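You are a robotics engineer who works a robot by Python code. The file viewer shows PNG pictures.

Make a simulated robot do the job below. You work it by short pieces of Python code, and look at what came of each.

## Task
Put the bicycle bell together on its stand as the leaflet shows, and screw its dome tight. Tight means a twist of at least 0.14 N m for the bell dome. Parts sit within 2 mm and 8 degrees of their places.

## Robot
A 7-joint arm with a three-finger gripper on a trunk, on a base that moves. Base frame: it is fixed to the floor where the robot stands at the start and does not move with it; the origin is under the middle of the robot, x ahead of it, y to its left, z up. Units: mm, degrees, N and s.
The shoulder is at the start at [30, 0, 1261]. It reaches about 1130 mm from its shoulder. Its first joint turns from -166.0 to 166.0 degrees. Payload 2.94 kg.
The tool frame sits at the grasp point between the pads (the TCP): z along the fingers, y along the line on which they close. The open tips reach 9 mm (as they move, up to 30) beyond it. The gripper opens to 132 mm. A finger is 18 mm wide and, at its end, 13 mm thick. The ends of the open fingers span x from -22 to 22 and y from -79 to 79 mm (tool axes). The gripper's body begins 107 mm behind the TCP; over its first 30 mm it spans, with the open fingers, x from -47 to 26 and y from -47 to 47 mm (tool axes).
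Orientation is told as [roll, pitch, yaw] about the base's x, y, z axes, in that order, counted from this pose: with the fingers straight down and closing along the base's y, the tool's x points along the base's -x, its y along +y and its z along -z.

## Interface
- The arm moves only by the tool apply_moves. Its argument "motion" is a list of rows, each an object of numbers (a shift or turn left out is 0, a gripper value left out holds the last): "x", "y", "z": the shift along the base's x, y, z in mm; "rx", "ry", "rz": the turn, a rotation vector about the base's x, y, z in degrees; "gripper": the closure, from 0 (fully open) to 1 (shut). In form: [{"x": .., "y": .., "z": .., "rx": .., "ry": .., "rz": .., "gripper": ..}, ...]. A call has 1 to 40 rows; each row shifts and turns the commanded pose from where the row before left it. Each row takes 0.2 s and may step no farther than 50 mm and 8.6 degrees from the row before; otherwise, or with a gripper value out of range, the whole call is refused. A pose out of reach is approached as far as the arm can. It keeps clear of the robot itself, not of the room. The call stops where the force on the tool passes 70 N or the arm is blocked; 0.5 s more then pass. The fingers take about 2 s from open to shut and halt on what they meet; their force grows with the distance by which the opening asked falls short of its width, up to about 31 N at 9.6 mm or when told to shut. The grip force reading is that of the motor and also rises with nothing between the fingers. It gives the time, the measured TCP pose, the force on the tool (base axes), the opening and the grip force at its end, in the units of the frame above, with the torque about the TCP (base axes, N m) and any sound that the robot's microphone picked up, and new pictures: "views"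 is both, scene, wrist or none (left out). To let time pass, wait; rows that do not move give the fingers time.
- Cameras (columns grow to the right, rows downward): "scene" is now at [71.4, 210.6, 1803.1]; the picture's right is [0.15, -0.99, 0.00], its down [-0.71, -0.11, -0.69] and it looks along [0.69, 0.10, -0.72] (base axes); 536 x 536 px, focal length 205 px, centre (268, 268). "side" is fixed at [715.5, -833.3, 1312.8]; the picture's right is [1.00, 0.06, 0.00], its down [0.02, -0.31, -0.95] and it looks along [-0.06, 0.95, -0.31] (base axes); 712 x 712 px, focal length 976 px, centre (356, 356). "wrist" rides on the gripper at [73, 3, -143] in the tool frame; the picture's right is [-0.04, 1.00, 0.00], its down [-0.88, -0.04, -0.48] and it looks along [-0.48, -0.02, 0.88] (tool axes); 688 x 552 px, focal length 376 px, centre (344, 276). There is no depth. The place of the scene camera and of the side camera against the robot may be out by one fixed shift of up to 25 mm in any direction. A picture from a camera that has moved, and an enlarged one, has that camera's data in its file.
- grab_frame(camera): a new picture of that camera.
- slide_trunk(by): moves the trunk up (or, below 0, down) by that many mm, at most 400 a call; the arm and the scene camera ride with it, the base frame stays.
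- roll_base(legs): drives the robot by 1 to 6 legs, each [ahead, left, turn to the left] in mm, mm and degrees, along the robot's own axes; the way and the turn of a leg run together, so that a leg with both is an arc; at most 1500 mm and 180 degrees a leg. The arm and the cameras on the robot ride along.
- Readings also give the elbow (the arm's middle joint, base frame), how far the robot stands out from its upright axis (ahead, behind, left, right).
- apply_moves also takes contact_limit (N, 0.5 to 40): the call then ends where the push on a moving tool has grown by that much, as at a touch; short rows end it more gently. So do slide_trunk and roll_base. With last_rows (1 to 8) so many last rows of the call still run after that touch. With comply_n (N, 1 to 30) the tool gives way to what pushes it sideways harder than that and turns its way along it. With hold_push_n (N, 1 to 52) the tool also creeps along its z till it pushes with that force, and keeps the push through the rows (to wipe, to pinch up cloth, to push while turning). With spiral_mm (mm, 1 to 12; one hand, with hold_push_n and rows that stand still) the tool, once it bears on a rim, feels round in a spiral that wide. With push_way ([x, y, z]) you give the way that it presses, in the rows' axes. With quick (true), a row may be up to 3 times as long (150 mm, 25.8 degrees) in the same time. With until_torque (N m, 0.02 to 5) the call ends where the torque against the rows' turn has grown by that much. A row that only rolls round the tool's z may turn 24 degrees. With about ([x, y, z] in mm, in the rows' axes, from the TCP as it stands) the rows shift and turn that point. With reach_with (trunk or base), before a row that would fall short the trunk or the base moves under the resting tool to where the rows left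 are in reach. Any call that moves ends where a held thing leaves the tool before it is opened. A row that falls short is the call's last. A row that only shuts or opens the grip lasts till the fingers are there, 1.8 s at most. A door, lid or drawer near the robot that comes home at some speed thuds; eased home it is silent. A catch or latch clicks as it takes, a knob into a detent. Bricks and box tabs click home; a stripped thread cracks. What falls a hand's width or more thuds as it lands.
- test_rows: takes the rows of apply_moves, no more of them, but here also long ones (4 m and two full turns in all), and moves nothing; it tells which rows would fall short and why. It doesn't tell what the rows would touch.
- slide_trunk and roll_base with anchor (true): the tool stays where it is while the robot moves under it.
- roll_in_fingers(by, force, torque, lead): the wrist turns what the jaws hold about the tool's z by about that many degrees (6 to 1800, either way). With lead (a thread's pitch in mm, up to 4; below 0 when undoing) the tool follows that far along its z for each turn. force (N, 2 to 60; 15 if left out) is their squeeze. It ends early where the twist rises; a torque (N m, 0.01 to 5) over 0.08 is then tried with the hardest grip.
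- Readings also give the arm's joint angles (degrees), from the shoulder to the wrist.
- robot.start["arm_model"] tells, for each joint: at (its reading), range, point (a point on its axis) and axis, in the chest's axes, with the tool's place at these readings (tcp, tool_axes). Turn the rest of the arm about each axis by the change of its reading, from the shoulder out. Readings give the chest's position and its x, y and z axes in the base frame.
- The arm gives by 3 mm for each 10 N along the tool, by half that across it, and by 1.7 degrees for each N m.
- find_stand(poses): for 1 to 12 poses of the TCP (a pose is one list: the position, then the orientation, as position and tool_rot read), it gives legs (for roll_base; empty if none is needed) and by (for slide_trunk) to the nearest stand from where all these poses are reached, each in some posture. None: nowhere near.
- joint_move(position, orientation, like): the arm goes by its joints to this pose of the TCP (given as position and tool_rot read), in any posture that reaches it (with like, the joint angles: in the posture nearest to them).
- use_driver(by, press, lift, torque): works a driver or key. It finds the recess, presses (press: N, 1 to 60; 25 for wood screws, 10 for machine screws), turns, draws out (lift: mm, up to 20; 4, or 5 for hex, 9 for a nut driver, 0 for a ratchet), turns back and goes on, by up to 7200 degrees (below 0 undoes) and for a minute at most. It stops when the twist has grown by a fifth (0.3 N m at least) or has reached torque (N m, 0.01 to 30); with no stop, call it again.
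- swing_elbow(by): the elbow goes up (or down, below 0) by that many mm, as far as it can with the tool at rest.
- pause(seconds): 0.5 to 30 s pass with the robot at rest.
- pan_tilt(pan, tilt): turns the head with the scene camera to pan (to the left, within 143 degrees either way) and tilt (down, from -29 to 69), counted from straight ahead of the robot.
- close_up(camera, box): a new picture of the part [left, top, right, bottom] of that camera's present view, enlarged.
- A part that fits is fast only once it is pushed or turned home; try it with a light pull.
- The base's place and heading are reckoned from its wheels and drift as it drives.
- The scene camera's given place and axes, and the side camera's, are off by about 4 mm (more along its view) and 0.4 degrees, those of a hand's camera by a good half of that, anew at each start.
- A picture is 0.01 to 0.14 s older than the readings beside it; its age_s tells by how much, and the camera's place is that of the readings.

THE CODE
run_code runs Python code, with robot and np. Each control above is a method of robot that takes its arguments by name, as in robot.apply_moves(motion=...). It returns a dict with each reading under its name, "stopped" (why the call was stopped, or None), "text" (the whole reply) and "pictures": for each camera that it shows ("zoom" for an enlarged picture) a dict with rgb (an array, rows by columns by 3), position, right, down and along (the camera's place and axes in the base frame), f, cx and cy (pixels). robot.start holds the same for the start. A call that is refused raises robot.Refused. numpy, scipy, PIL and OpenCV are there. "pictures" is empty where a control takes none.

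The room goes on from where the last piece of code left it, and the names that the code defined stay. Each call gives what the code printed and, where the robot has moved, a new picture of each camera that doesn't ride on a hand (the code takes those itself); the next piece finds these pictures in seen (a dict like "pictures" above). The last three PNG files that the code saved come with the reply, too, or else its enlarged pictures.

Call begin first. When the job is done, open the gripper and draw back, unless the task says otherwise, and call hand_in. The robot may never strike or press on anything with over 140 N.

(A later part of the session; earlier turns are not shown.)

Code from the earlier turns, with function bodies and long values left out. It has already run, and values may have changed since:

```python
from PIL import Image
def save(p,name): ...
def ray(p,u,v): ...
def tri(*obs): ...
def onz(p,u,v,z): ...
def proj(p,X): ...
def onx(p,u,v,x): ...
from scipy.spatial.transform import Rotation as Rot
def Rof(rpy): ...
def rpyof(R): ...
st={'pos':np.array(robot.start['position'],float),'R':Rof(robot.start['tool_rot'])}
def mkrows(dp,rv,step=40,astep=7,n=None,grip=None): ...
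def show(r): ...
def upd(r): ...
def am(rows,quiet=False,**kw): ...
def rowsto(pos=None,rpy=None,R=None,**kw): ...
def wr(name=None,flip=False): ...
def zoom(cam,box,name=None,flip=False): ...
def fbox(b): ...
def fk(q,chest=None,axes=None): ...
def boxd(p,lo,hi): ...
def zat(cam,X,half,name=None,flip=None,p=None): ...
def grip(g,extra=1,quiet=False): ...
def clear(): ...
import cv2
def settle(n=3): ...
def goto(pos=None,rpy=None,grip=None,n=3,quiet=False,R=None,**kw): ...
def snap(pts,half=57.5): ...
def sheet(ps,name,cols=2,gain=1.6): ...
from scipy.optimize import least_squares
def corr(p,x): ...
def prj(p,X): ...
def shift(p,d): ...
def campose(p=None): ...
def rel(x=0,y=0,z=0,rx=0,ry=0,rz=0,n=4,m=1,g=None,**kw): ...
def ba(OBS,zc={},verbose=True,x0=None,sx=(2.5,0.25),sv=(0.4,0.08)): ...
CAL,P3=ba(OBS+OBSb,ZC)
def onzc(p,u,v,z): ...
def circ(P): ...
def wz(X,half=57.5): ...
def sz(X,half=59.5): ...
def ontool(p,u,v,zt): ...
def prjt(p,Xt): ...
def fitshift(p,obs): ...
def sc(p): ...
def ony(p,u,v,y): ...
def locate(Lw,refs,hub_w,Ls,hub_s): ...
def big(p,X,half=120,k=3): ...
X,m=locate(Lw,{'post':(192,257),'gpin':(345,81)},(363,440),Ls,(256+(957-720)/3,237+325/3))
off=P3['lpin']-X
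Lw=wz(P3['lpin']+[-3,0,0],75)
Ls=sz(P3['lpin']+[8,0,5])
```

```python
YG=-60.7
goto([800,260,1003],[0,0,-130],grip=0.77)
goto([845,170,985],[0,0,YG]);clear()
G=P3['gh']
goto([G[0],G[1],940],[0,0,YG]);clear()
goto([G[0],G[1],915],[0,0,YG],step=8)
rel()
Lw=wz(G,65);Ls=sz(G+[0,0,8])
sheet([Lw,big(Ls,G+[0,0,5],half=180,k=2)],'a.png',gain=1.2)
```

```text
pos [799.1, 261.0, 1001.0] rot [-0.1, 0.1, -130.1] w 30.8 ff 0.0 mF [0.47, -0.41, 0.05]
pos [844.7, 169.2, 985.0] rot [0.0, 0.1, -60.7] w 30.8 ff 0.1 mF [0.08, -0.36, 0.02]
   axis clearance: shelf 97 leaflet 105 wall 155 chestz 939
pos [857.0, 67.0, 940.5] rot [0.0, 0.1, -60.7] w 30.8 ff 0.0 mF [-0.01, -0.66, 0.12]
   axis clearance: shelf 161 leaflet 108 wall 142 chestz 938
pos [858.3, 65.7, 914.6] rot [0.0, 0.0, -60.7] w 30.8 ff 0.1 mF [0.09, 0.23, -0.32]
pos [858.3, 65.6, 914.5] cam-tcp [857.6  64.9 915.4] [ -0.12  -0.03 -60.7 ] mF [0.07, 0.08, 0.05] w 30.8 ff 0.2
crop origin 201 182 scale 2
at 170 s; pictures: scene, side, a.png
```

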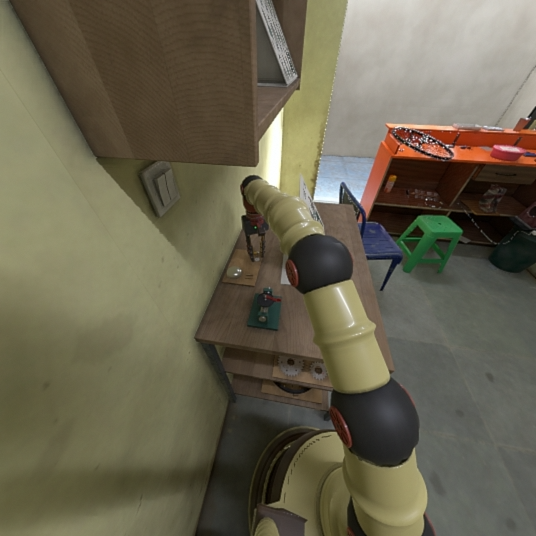

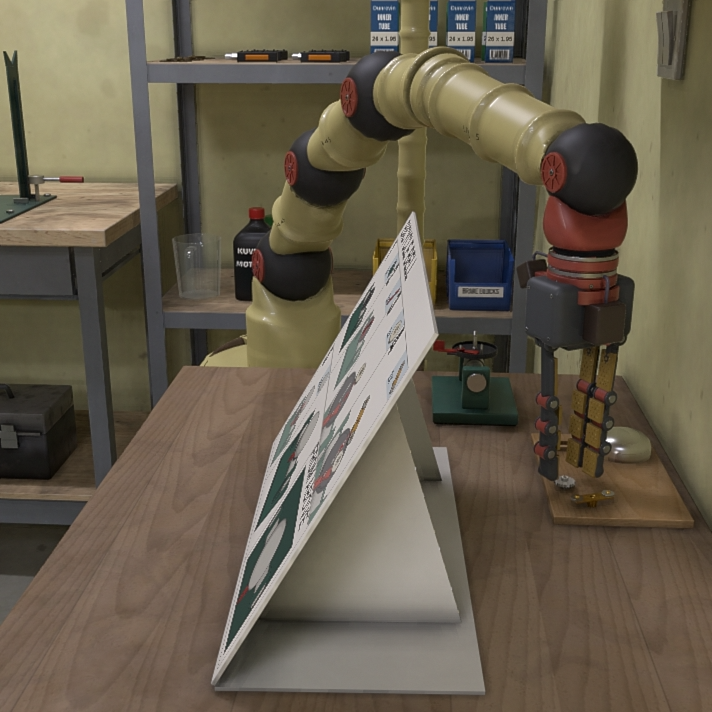

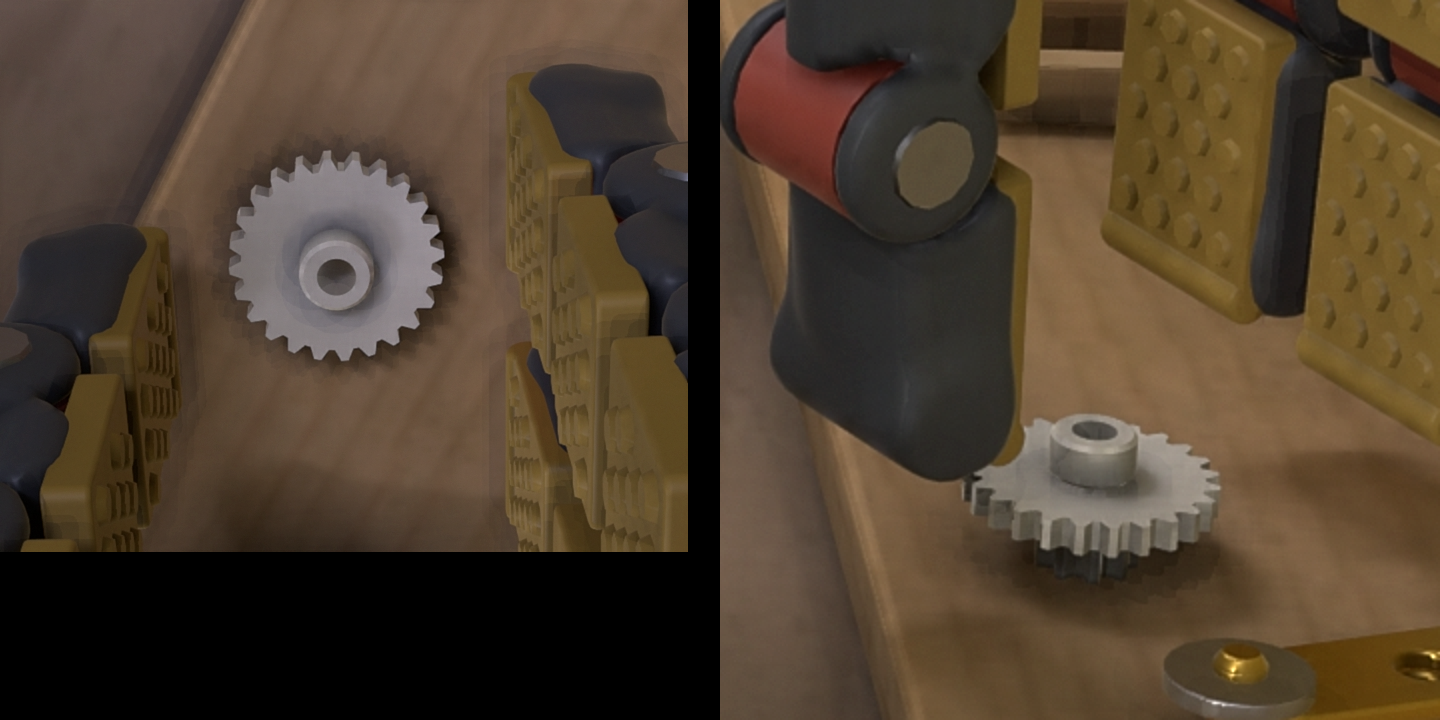

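```python
t=ontool(Lw,336,277,915.0-879.3);print(t)
dw=st['R']@np.array([t[0],t[1],0]);print(dw)
rel(x=dw[0],y=dw[1],g=0.8,n=4)
rel(z=-13,m=7,n=1)
r=am([{'z':-0.5}]*16+[{'x':0.}]*3,contact_limit=2.0)
rel()
Lw=wz(G,65);Ls=sz(G+[0,0,8]);Ls_touch=Ls
sheet([Lw,big(Ls,G+[0,0,0],half=180,k=2)],'a.png',gain=1.2)
```

```text
[ 1.48864482 -0.5698948  35.7       ]
[-1.22550328  1.01930292  0.00259817]
pos [855.8, 67.1, 915.7] cam-tcp [856.7  66.4 915. ] [  0.4    0.04 -60.72] mF [-0.03, 0.06, 0.05] w 26.9 ff 0.1
pos [856.7, 67.2, 900.7] cam-tcp [856.9  66.6 901.9] [  0.42  -0.02 -60.76] mF None w 26.9 ff 0.1
t 175.2 pos [856.7, 65.9, 898.2] rot [0.4, 0.1, -60.6] F [-0.1, 0.2, 1.0] T [0.01, 0.02, -0.01] w 26.9 ff 0.0 stop stopped in row 10: the force on the tool changed by as much as was asked; the commanded pose now lies on the row's line, as far along as the tool got
   q [-28.8, 38.4, 12.3, 52.2, 0.4, 76.8, -2.0] elb [664.9, 438.4, 1225.1]
   >> joints allow a turn about the tool's z of: [170.0, -170.0]
   >> stopped in row 10: the force on the tool changed by as much as was asked; the commanded pose now lies on the row's line, as far along as the tool got
pos [856.6, 65.8, 898.2] cam-tcp [857.   66.8 898.6] [  0.32   0.02 -60.7 ] mF [-0.11, 0.33, 0.12] w 26.9 ff 0.0
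crop origin 199 210 scale 2
at 176 s; pictures: scene, side, a.png
```

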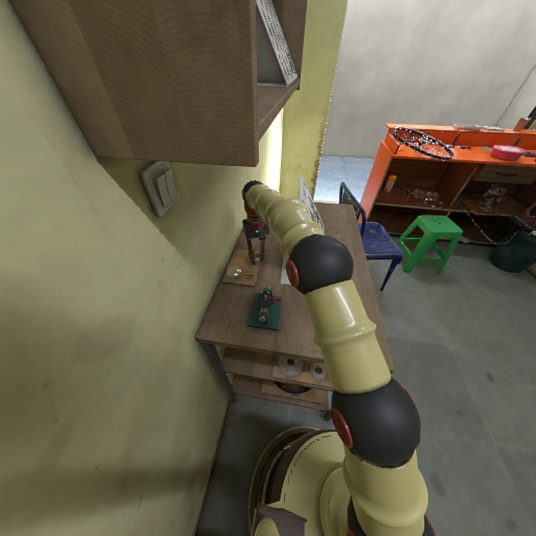

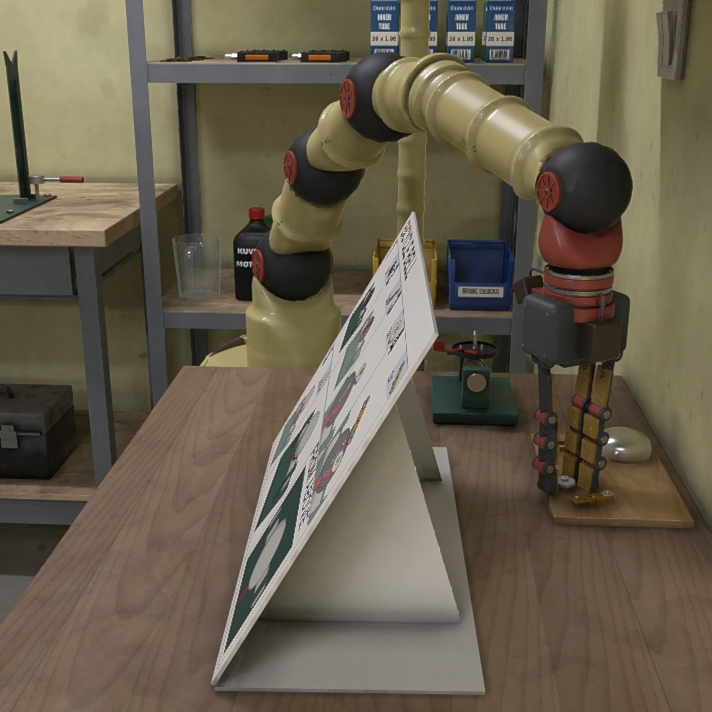

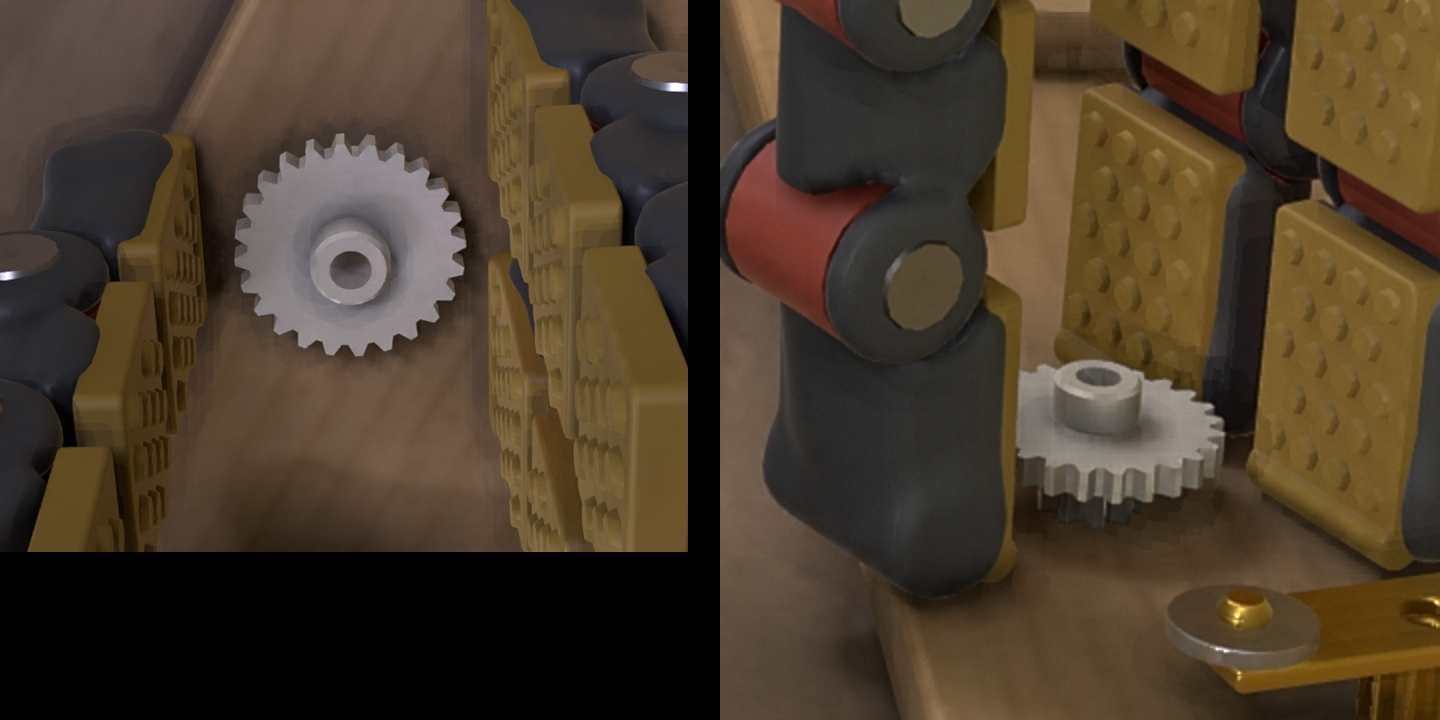

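```python
t=ontool(Lw,350,269,898.2-879.3);print(t)
def track(p0,p1,box):
    x0,y0,x1,y1=box
    a=cv2.cvtColor(p0['rgb'],cv2.COLOR_RGB2GRAY).astype(np.float32);b=cv2.cvtColor(p1['rgb'],cv2.COLOR_RGB2GRAY).astype(np.float32)
    m=cv2.matchTemplate(b,a[y0:y1,x0:x1],cv2.TM_CCOEFF_NORMED);_,mx,_,(i,j)=cv2.minMaxLoc(m)
    sub=lambda l,c,r:0.5*(l-r)/(l-2*c+r)
    return np.array([i-x0+sub(*m[j,i-1:i+2]),j-y0+sub(*m[j-1:j+2,i])]),mx
dw=st['R']@np.array([t[0],t[1],0])
rel(x=dw[0],y=dw[1],z=2.8,m=3)
Lw=wz(G,65);Ls=sz(G+[0,0,8])
d,mx=track(Ls_touch,Ls,(215,310,330,400));print(d,mx,'dx mm',d[0]*0.172,'dz mm',-d[1]*0.19)
sheet([Lw,big(Ls,G+[0,0,0],half=180,k=2)],'a.png',gain=1.2)
```

```text
[ 0.28661535  0.19336203 18.9       ]
pos [856.4, 67.4, 900.6] cam-tcp [856.8  67.8 901.4] [  0.32  -0.02 -60.67] mF [-0.12, 0.25, -0.21] w 26.9 ff 0.0
[ -1.9262484 -15.138368 ] 0.9890351891517639 dx mm -0.33131474 dz mm 2.8762898
crop origin 199 210 scale 2
at 178 s; pictures: scene, side, a.png
```

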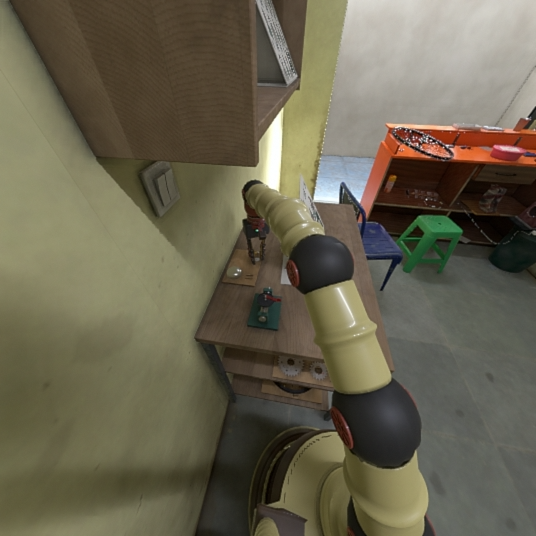

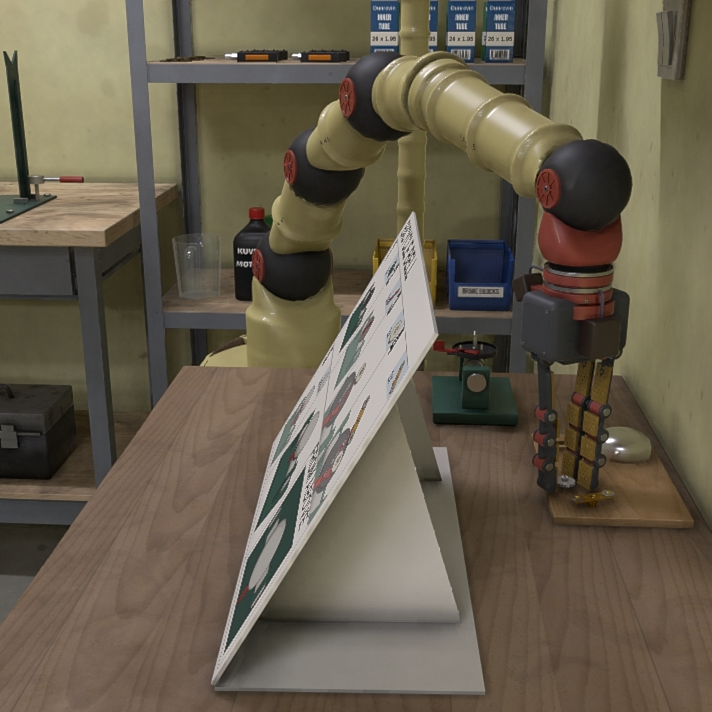

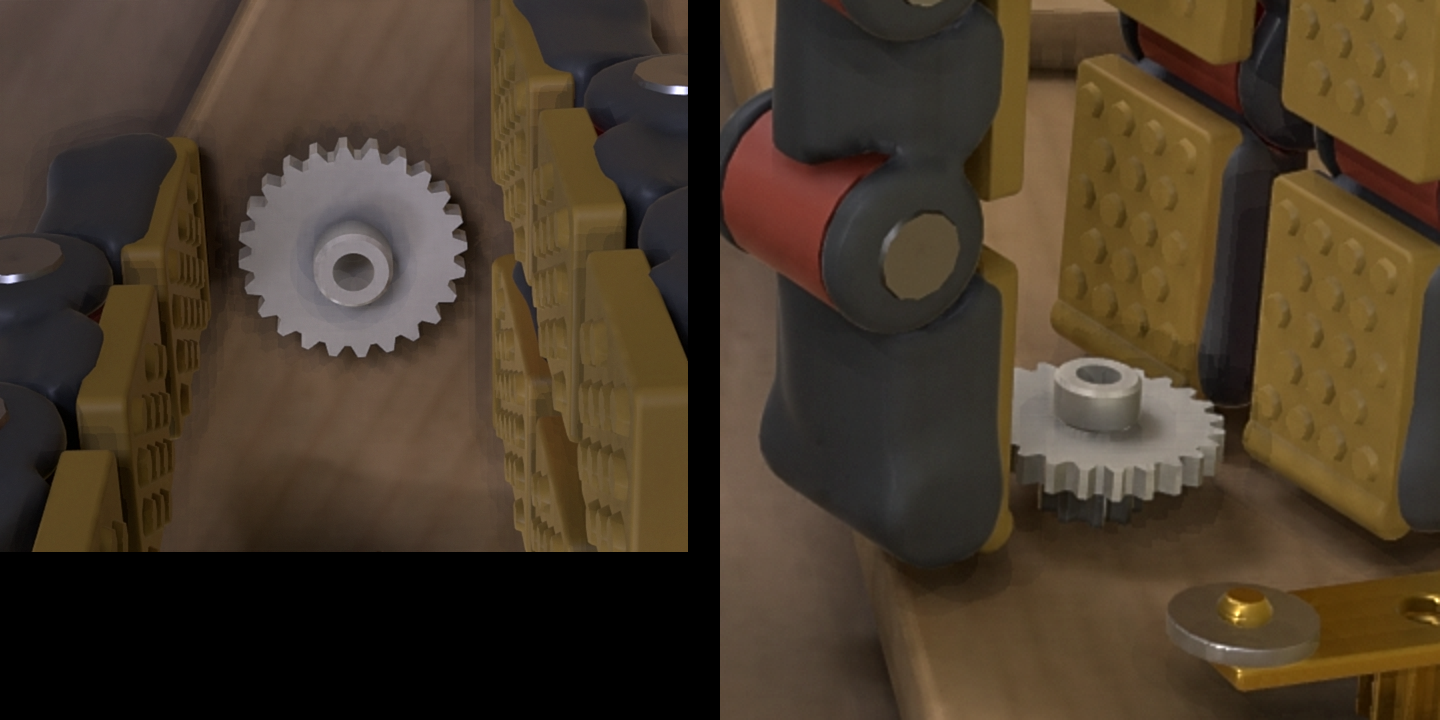

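```python
rel(g=0.885,n=6)
Lw0=wz(G,65);Ls0=sz(G+[0,0,8])
rel(z=12,m=4)
Lw=wz(G+[0,0,12],65);Ls=sz(G+[0,0,8])
sheet([Lw0,big(Ls0,G+[0,0,5],half=180,k=2),Lw,big(Ls,G+[0,0,5],half=180,k=2)],'a.png',gain=1.2)
```

```text
pos [857.3, 67.7, 900.5] cam-tcp [856.2  66.1 900.7] [  0.37   0.11 -60.73] mF [0.05, 0.05, 0.05] w 18.0 ff 7.7
pos [855.9, 67.8, 912.4] cam-tcp [856.4  65.7 911.5] [  0.32   0.07 -60.84] mF [-0.38, -0.26, 0.06] w 18.0 ff 8.1
crop origin 201 182 scale 2
crop origin 201 182 scale 2
at 182 s; pictures: scene, side, a.png
```

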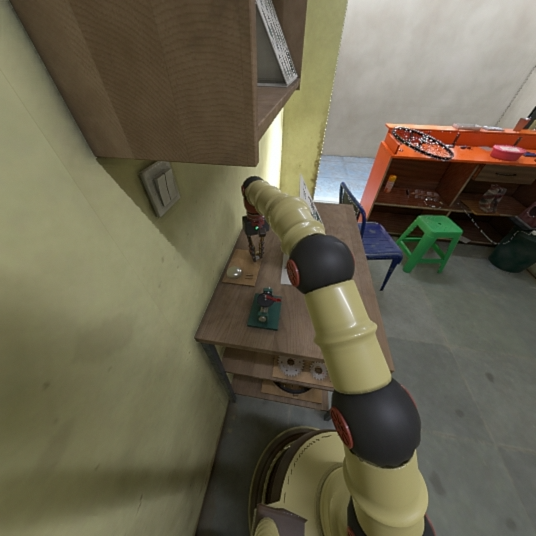

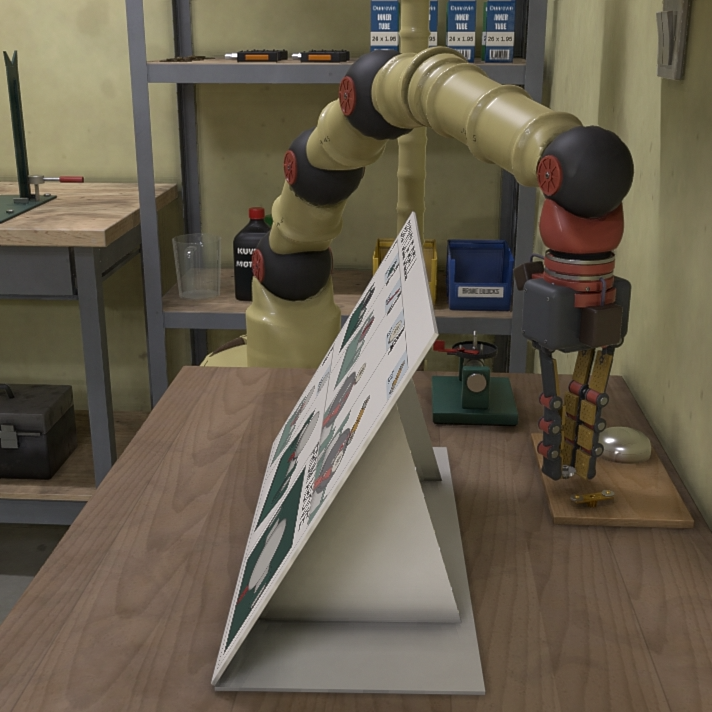

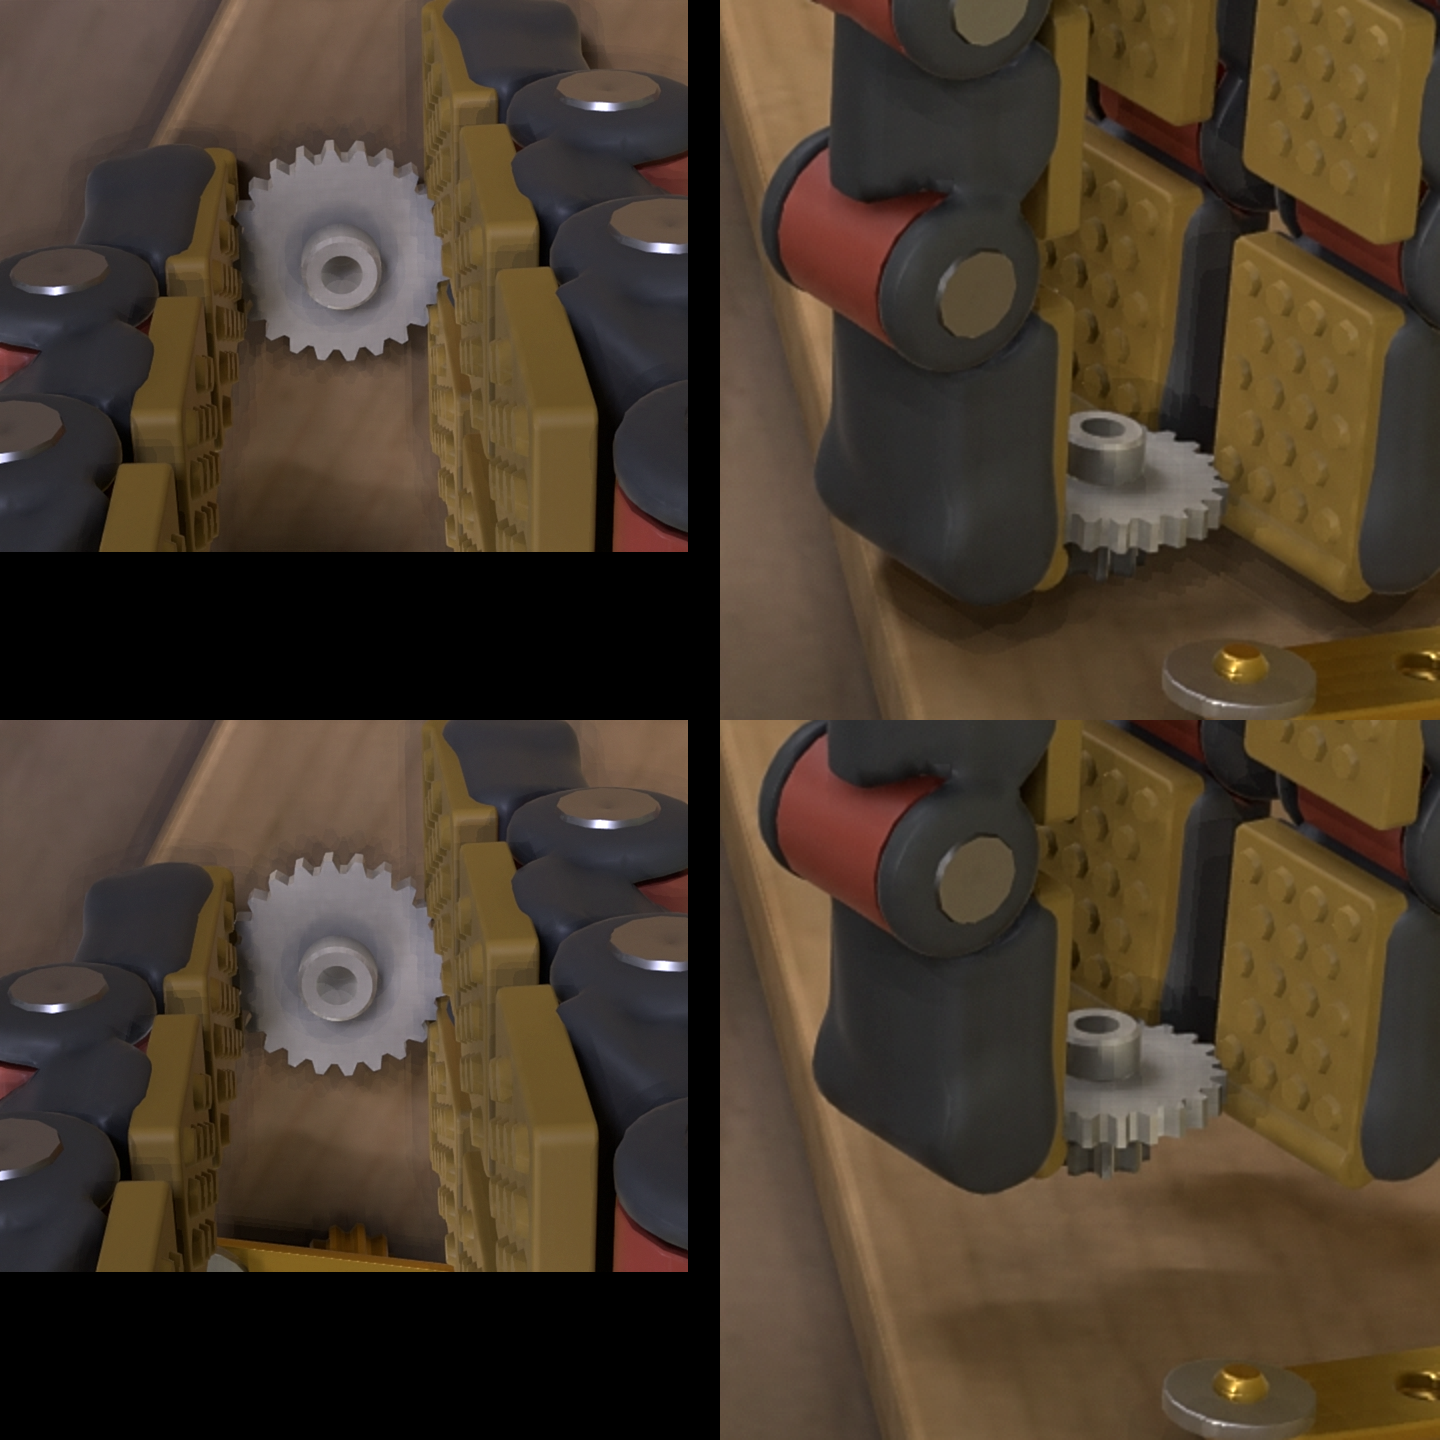

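```python
def gearview():
    a=zoom('wrist',[287,220,402,312]);return a
A0=gearview();S_0=sz(G+[0,0,8])
r=robot.pause(seconds=3);upd(r)
A1=gearview();S_1=sz(G+[0,0,8])
print(track(A0,A1,(290,180,400,320)),r['grip_width'],r['finger_force'])
sheet([A0,big(S_0,G+[0,0,10],half=120,k=3),A1,big(S_1,G+[0,0,10],half=120,k=3)],'a.png',gain=1.3)
```

```text
(array([-0.09311676,  0.02316224], dtype=float32), 0.9979438185691833) 18.0 8.0
crop origin 263 215 scale 3
crop origin 263 215 scale 3
at 185 s; pictures: scene, side, a.png
```

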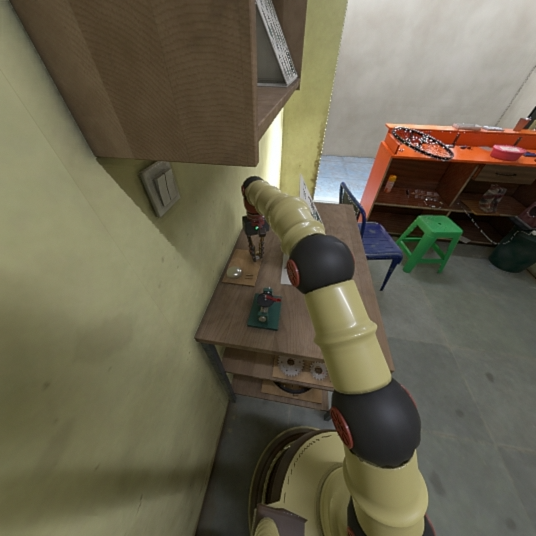

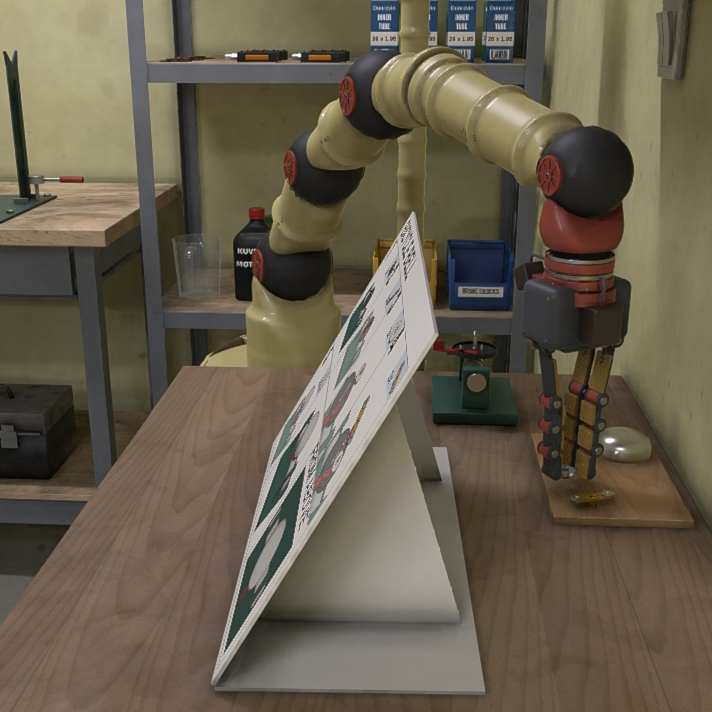

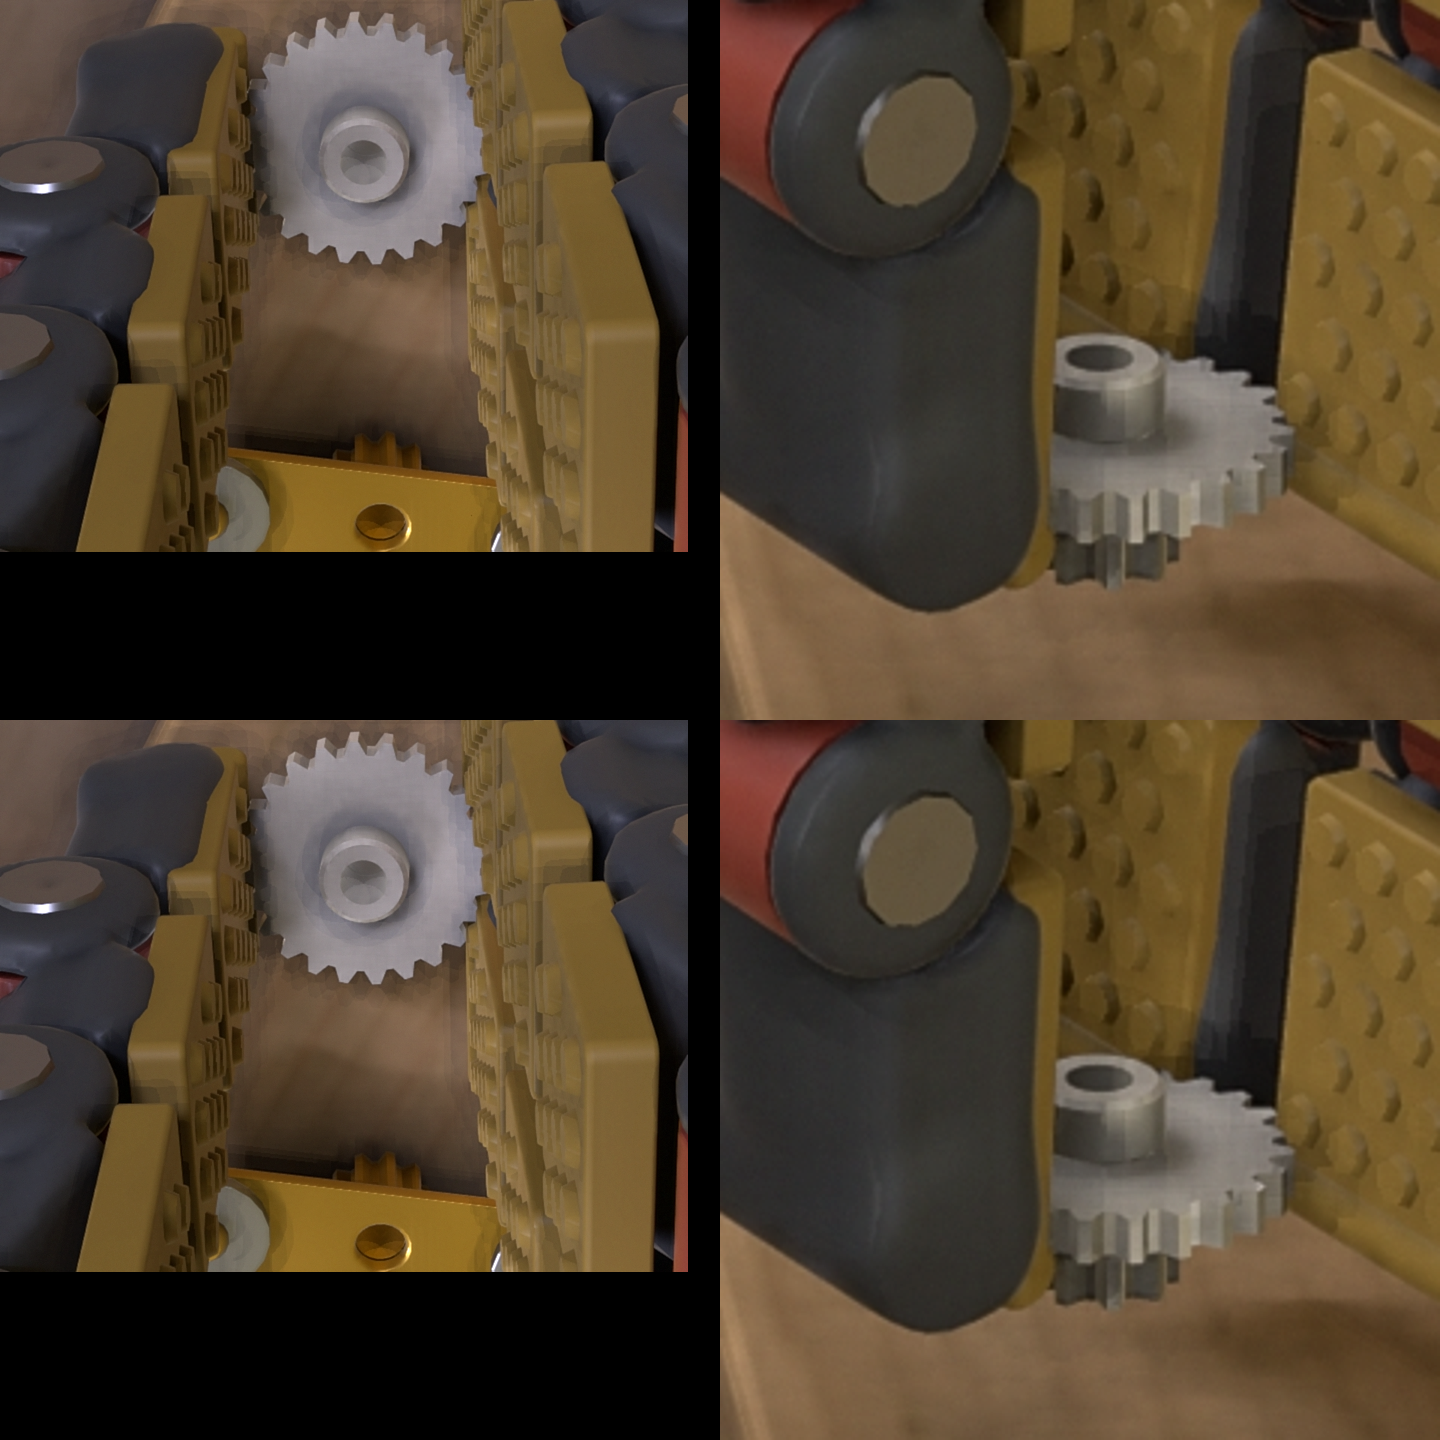

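```python
def crop(p,box,k,name=None,gain=1.4,pts=None):
    x0,y0,x1,y1=[int(b) for b in box]
    a=np.array(Image.fromarray(p['rgb'][y0:y1,x0:x1]).resize(((x1-x0)*k,(y1-y0)*k),Image.BICUBIC)).astype(float)
    a=np.clip(a*gain,0,255).astype(np.uint8).copy()
    if pts is not None:
        for (u,v),c in pts:
            cv2.circle(a,(int(round((u-x0)*k*16)),int(round((v-y0)*k*16))),2*16,c,-1,cv2.LINE_AA,4)
    if name: Image.fromarray(a).save(name)
    return a
crop(A1,(230,0,500,280),4,'a.png')
crop(S_1,(355,310,475,430),9,'b.png');
```

```text
at 185 s; pictures: a.png, b.png
```

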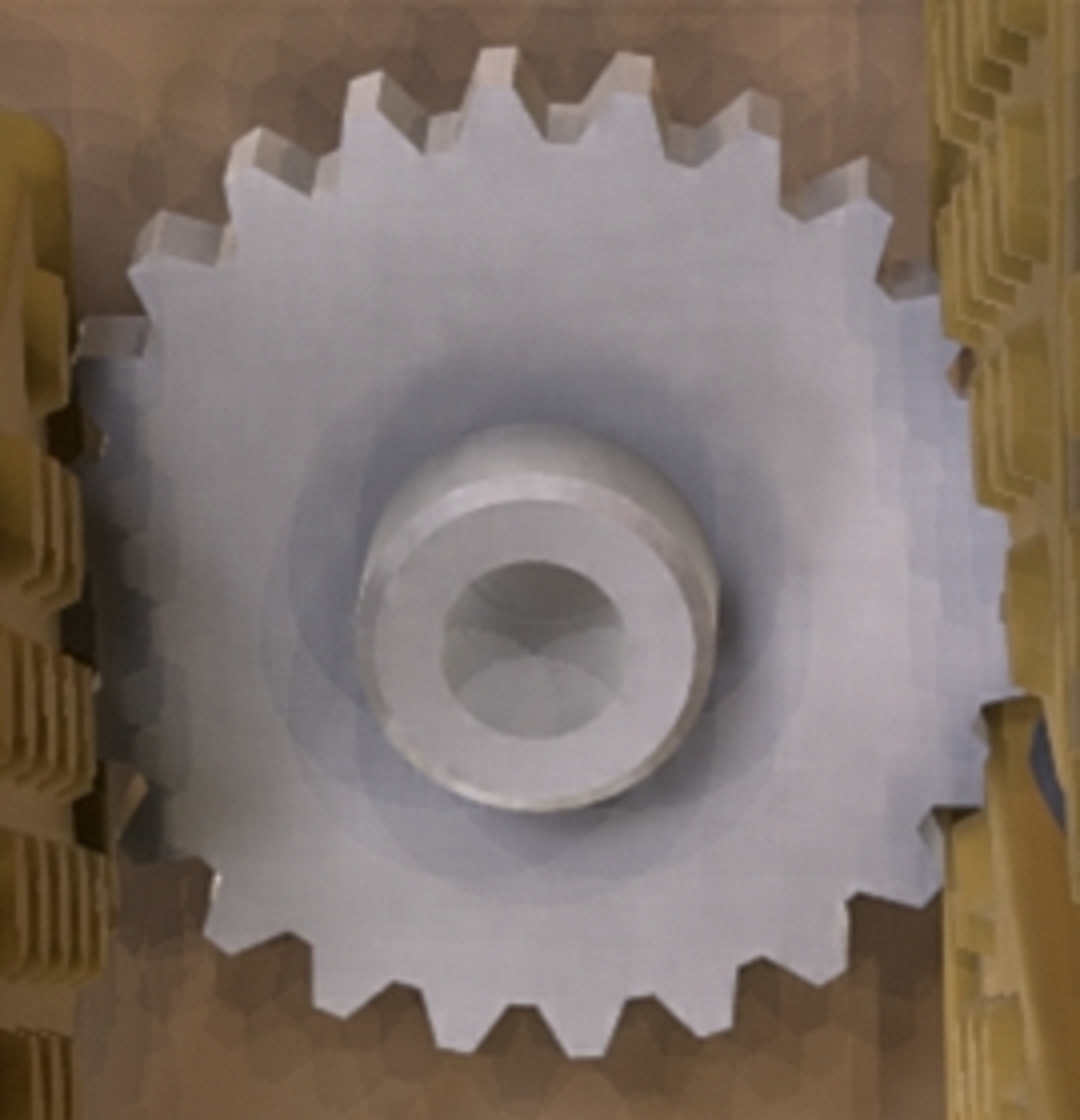

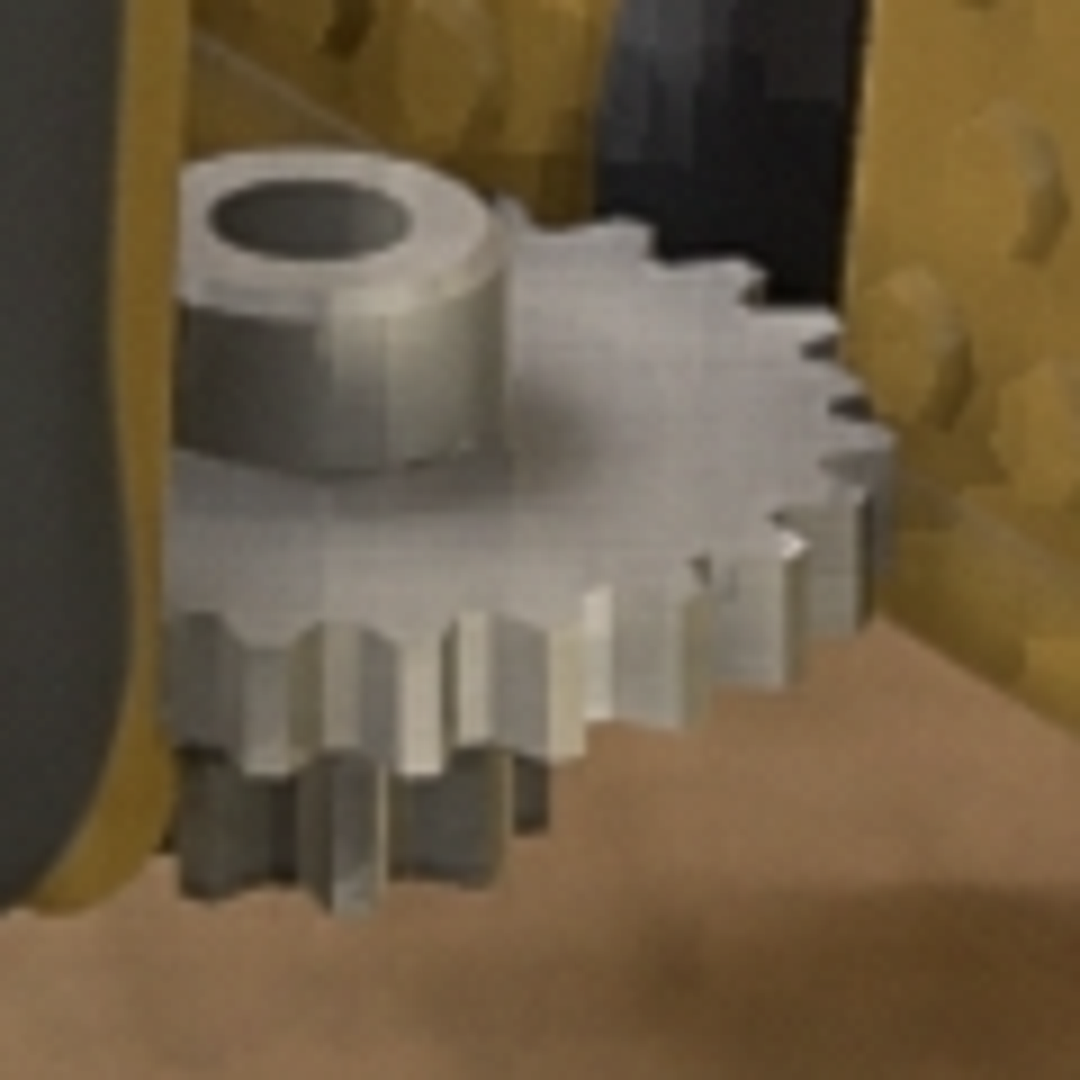

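```python
wt={0:(497,86),1:(633,92),2:(765,132),3:(877,208),-1:(360,113),-2:(238,176),-3:(141,263),12:(586,1057),11:(716,1033),10:(832,976),13:(457,1050),14:(330,1010),15:(220,943),'h':(533,650)}
stt={15:(272,648),14:(420,645),13:(566,622),12:(692,590),11:(793,550),10:(860,492),9:(890,435),8:(875,378),7:(835,322),6:(757,268),5:(640,223),4:(510,197),'h':(310,218)}
pw=corr(A1,CAL);ps=sc(S_1);c_,Rt_=campose(A1)
def gp(z,k):
    Rr=Rot.from_rotvec(np.radians([z[3],z[4],0])).as_matrix()
    if k=='h': v=np.array([0,0,z[7]])
    else:
        a=np.radians(z[5]-15*k);v=z[6]*np.array([np.cos(a),np.sin(a),0])
    return z[:3]+Rr@v
def res(z):
    r=[prj(pw,gp(z,k))-(np.array(u)/4+[230,0]) for k,u in wt.items()]
    r+=[prj(ps,gp(z,k))+z[8:10]-(np.array(u)/9+[355,310]) for k,u in stt.items()]
    return np.concatenate(r+[[(z[2]-(c_[2]-25.8))/0.3]])
s=least_squares(res,[857,66,886,0,0,123,10.85,4.1,0,0]);z=s.x
print(z.round(2),np.sqrt(np.mean(s.fun**2)),np.sqrt(np.diag(np.linalg.inv(s.jac.T@s.jac))).round(2))
ax=Rot.from_rotvec(np.radians([z[3],z[4],0])).as_matrix()[:,2]
GAX=Rt_.T@ax;GC=Rt_.T@(z[:3]-c_);print('axis world',ax,'tool',GAX,'disc top centre tool',GC, 'bottom',GC-7.5*GAX)
```

```text
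[856.68  66.05 885.71  -1.27  -4.87 122.11  10.39   3.87  10.5    0.23] 0.3578226968485522 [0.07 0.12 0.3  0.36 0.52 0.12 0.03 0.16 0.53 1.98]
axis world [-0.08488276  0.02220844  0.99614341] tool [ 0.06205987 -0.0577693  -0.99636679] disc top centre tool [ 0.08381918  0.29434653 25.78908837] bottom [-0.38162983  0.72761629 33.26183927]
at 185 s; pictures: none, as the robot has not moved
```

```python
GB=GC-7.5*GAX
goto([857,66,950],[0,0,YG],step=15)
goto([840,190,1000],[0,0,YG],step=20);clear()
axw=Rof([0,0,YG])@GAX
rv=np.cross(axw,[0,0,1]);Rg=Rot.from_rotvec(rv).as_matrix()@Rof([0,0,YG]);print(rpyof(Rg))
tgt=P3['gpin']-Rg@GB;print(tgt)
goto([tgt[0],tgt[1],1000],R=Rg,step=20,astep=2);clear()
A2=gearview();print(track(A1,A2,(290,40,420,240)))
rel(z=-6,m=3)
Lw=wz(P3['gpin']+[-3,5,12],57.5);Ls=sz(P3['gpin']+[0,0,5])
sheet([Lw,big(Ls,P3['gpin']+[0,0,12])],'a.png',gain=1.4)
```

```text
pos [857.0, 65.0, 950.3] rot [-0.3, 0.0, -60.7] w 18.0 ff 7.6 mF [0.03, -0.08, 0.02]
pos [839.0, 190.2, 1000.8] rot [0.1, -0.3, -60.7] w 18.0 ff 7.4 mF [0.01, 0.23, 0.07]
   axis clearance: shelf 86 leaflet 102 wall 159 chestz 940
[ -3.31419012   3.55378803 -60.80284343]
[789.43298402 295.05647014 975.47000273]
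pos [790.5, 296.3, 1000.3] rot [-3.3, 3.8, -60.6] w 18.0 ff 7.3 mF [-0.2, 0.38, 0.12]
   axis clearance: shelf 85 leaflet 139 wall 186 chestz 939
(array([0.40526035, 0.18214263], dtype=float32), 0.777176022529602)
pos [790.7, 296.8, 995.3] cam-tcp [790.2 293.5 993.9] [ -3.3    3.62 -60.72] mF [0.19, 0.15, -0.09] w 18.0 ff 7.5
crop origin 259 194 scale 3
at 192 s; pictures: scene, side, a.png
```

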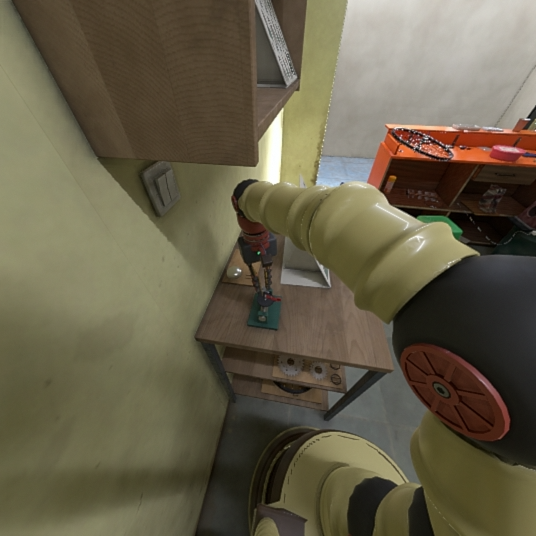

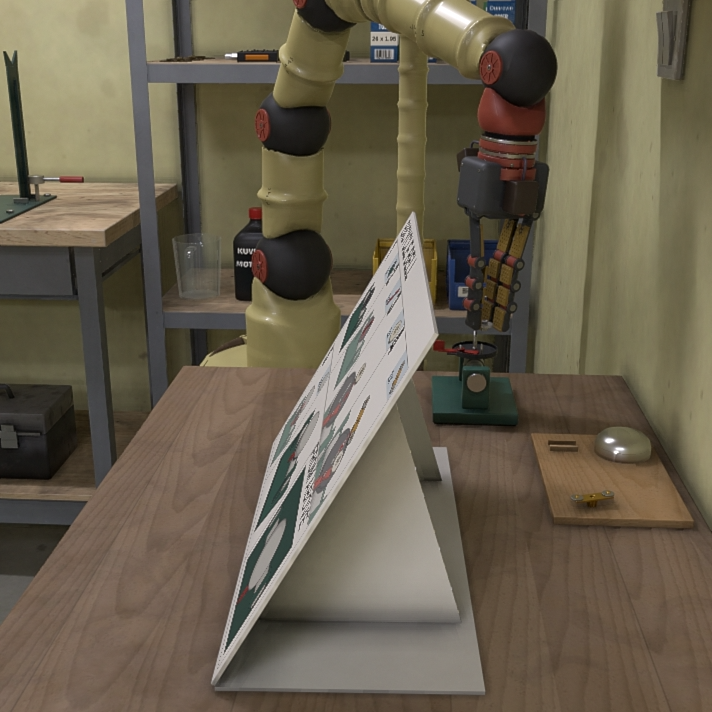

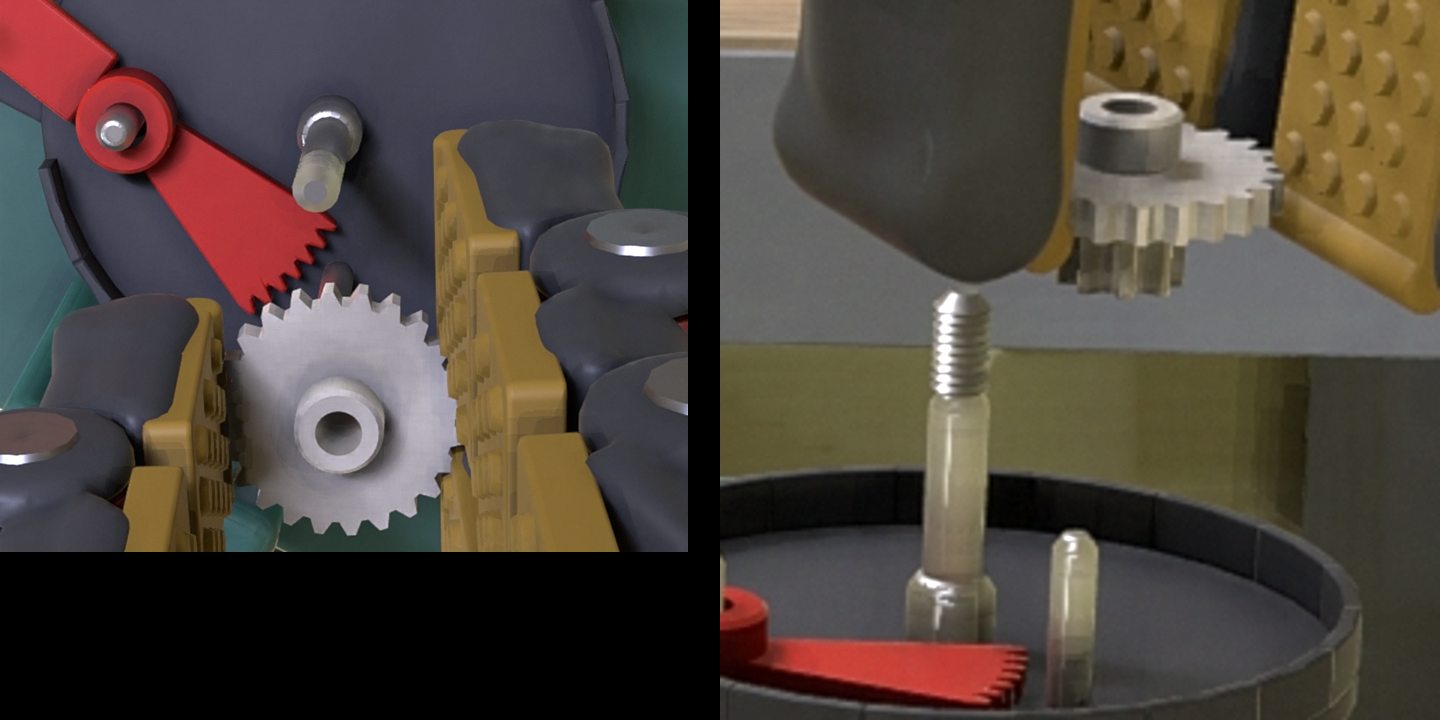

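```python
X,m=locate(Lw,{'post':(315,192),'lpin':(115,131)},(338,433),Ls,(259+409/3,194+106/3))
off=P3['gpin']-X;print(X.round(2),m,'offset to pin',off.round(2),(prj(sc(Ls),P3['gpin'])-[259,194])*3+[720,0])
rel(x=off[0],y=off[1],z=-6,m=3)
rel(z=-8,m=4)
Lw=wz(P3['gpin']+[-4,7,6],57.5);Ls=sz(P3['gpin']+[0,0,5])
sheet([Lw,big(Ls,P3['gpin']+[0,0,6])],'a.png',gain=1.4)
```

```text
refs [('post', array([1.45, 1.99, 0.  ])), ('lpin', array([1.2 , 1.73, 0.  ]))]
[789.88 296.27 971.93] 0.42455376445008663 offset to pin [ -2.31  -0.33 -29.67] [1073.01512279  533.31043646]
pos [789.1, 296.1, 988.2] cam-tcp [788.8 294.1 988.1] [ -3.31   3.73 -60.76] mF [-0.34, 0.06, 0.06] w 18.0 ff 7.4
pos [788.0, 295.3, 978.4] cam-tcp [786.9 294.2 978.7] [ -3.37   3.69 -60.77] mF [0.01, -0.06, -0.2] w 18.0 ff 7.8
crop origin 257 223 scale 3
at 195 s; pictures: scene, side, a.png
```

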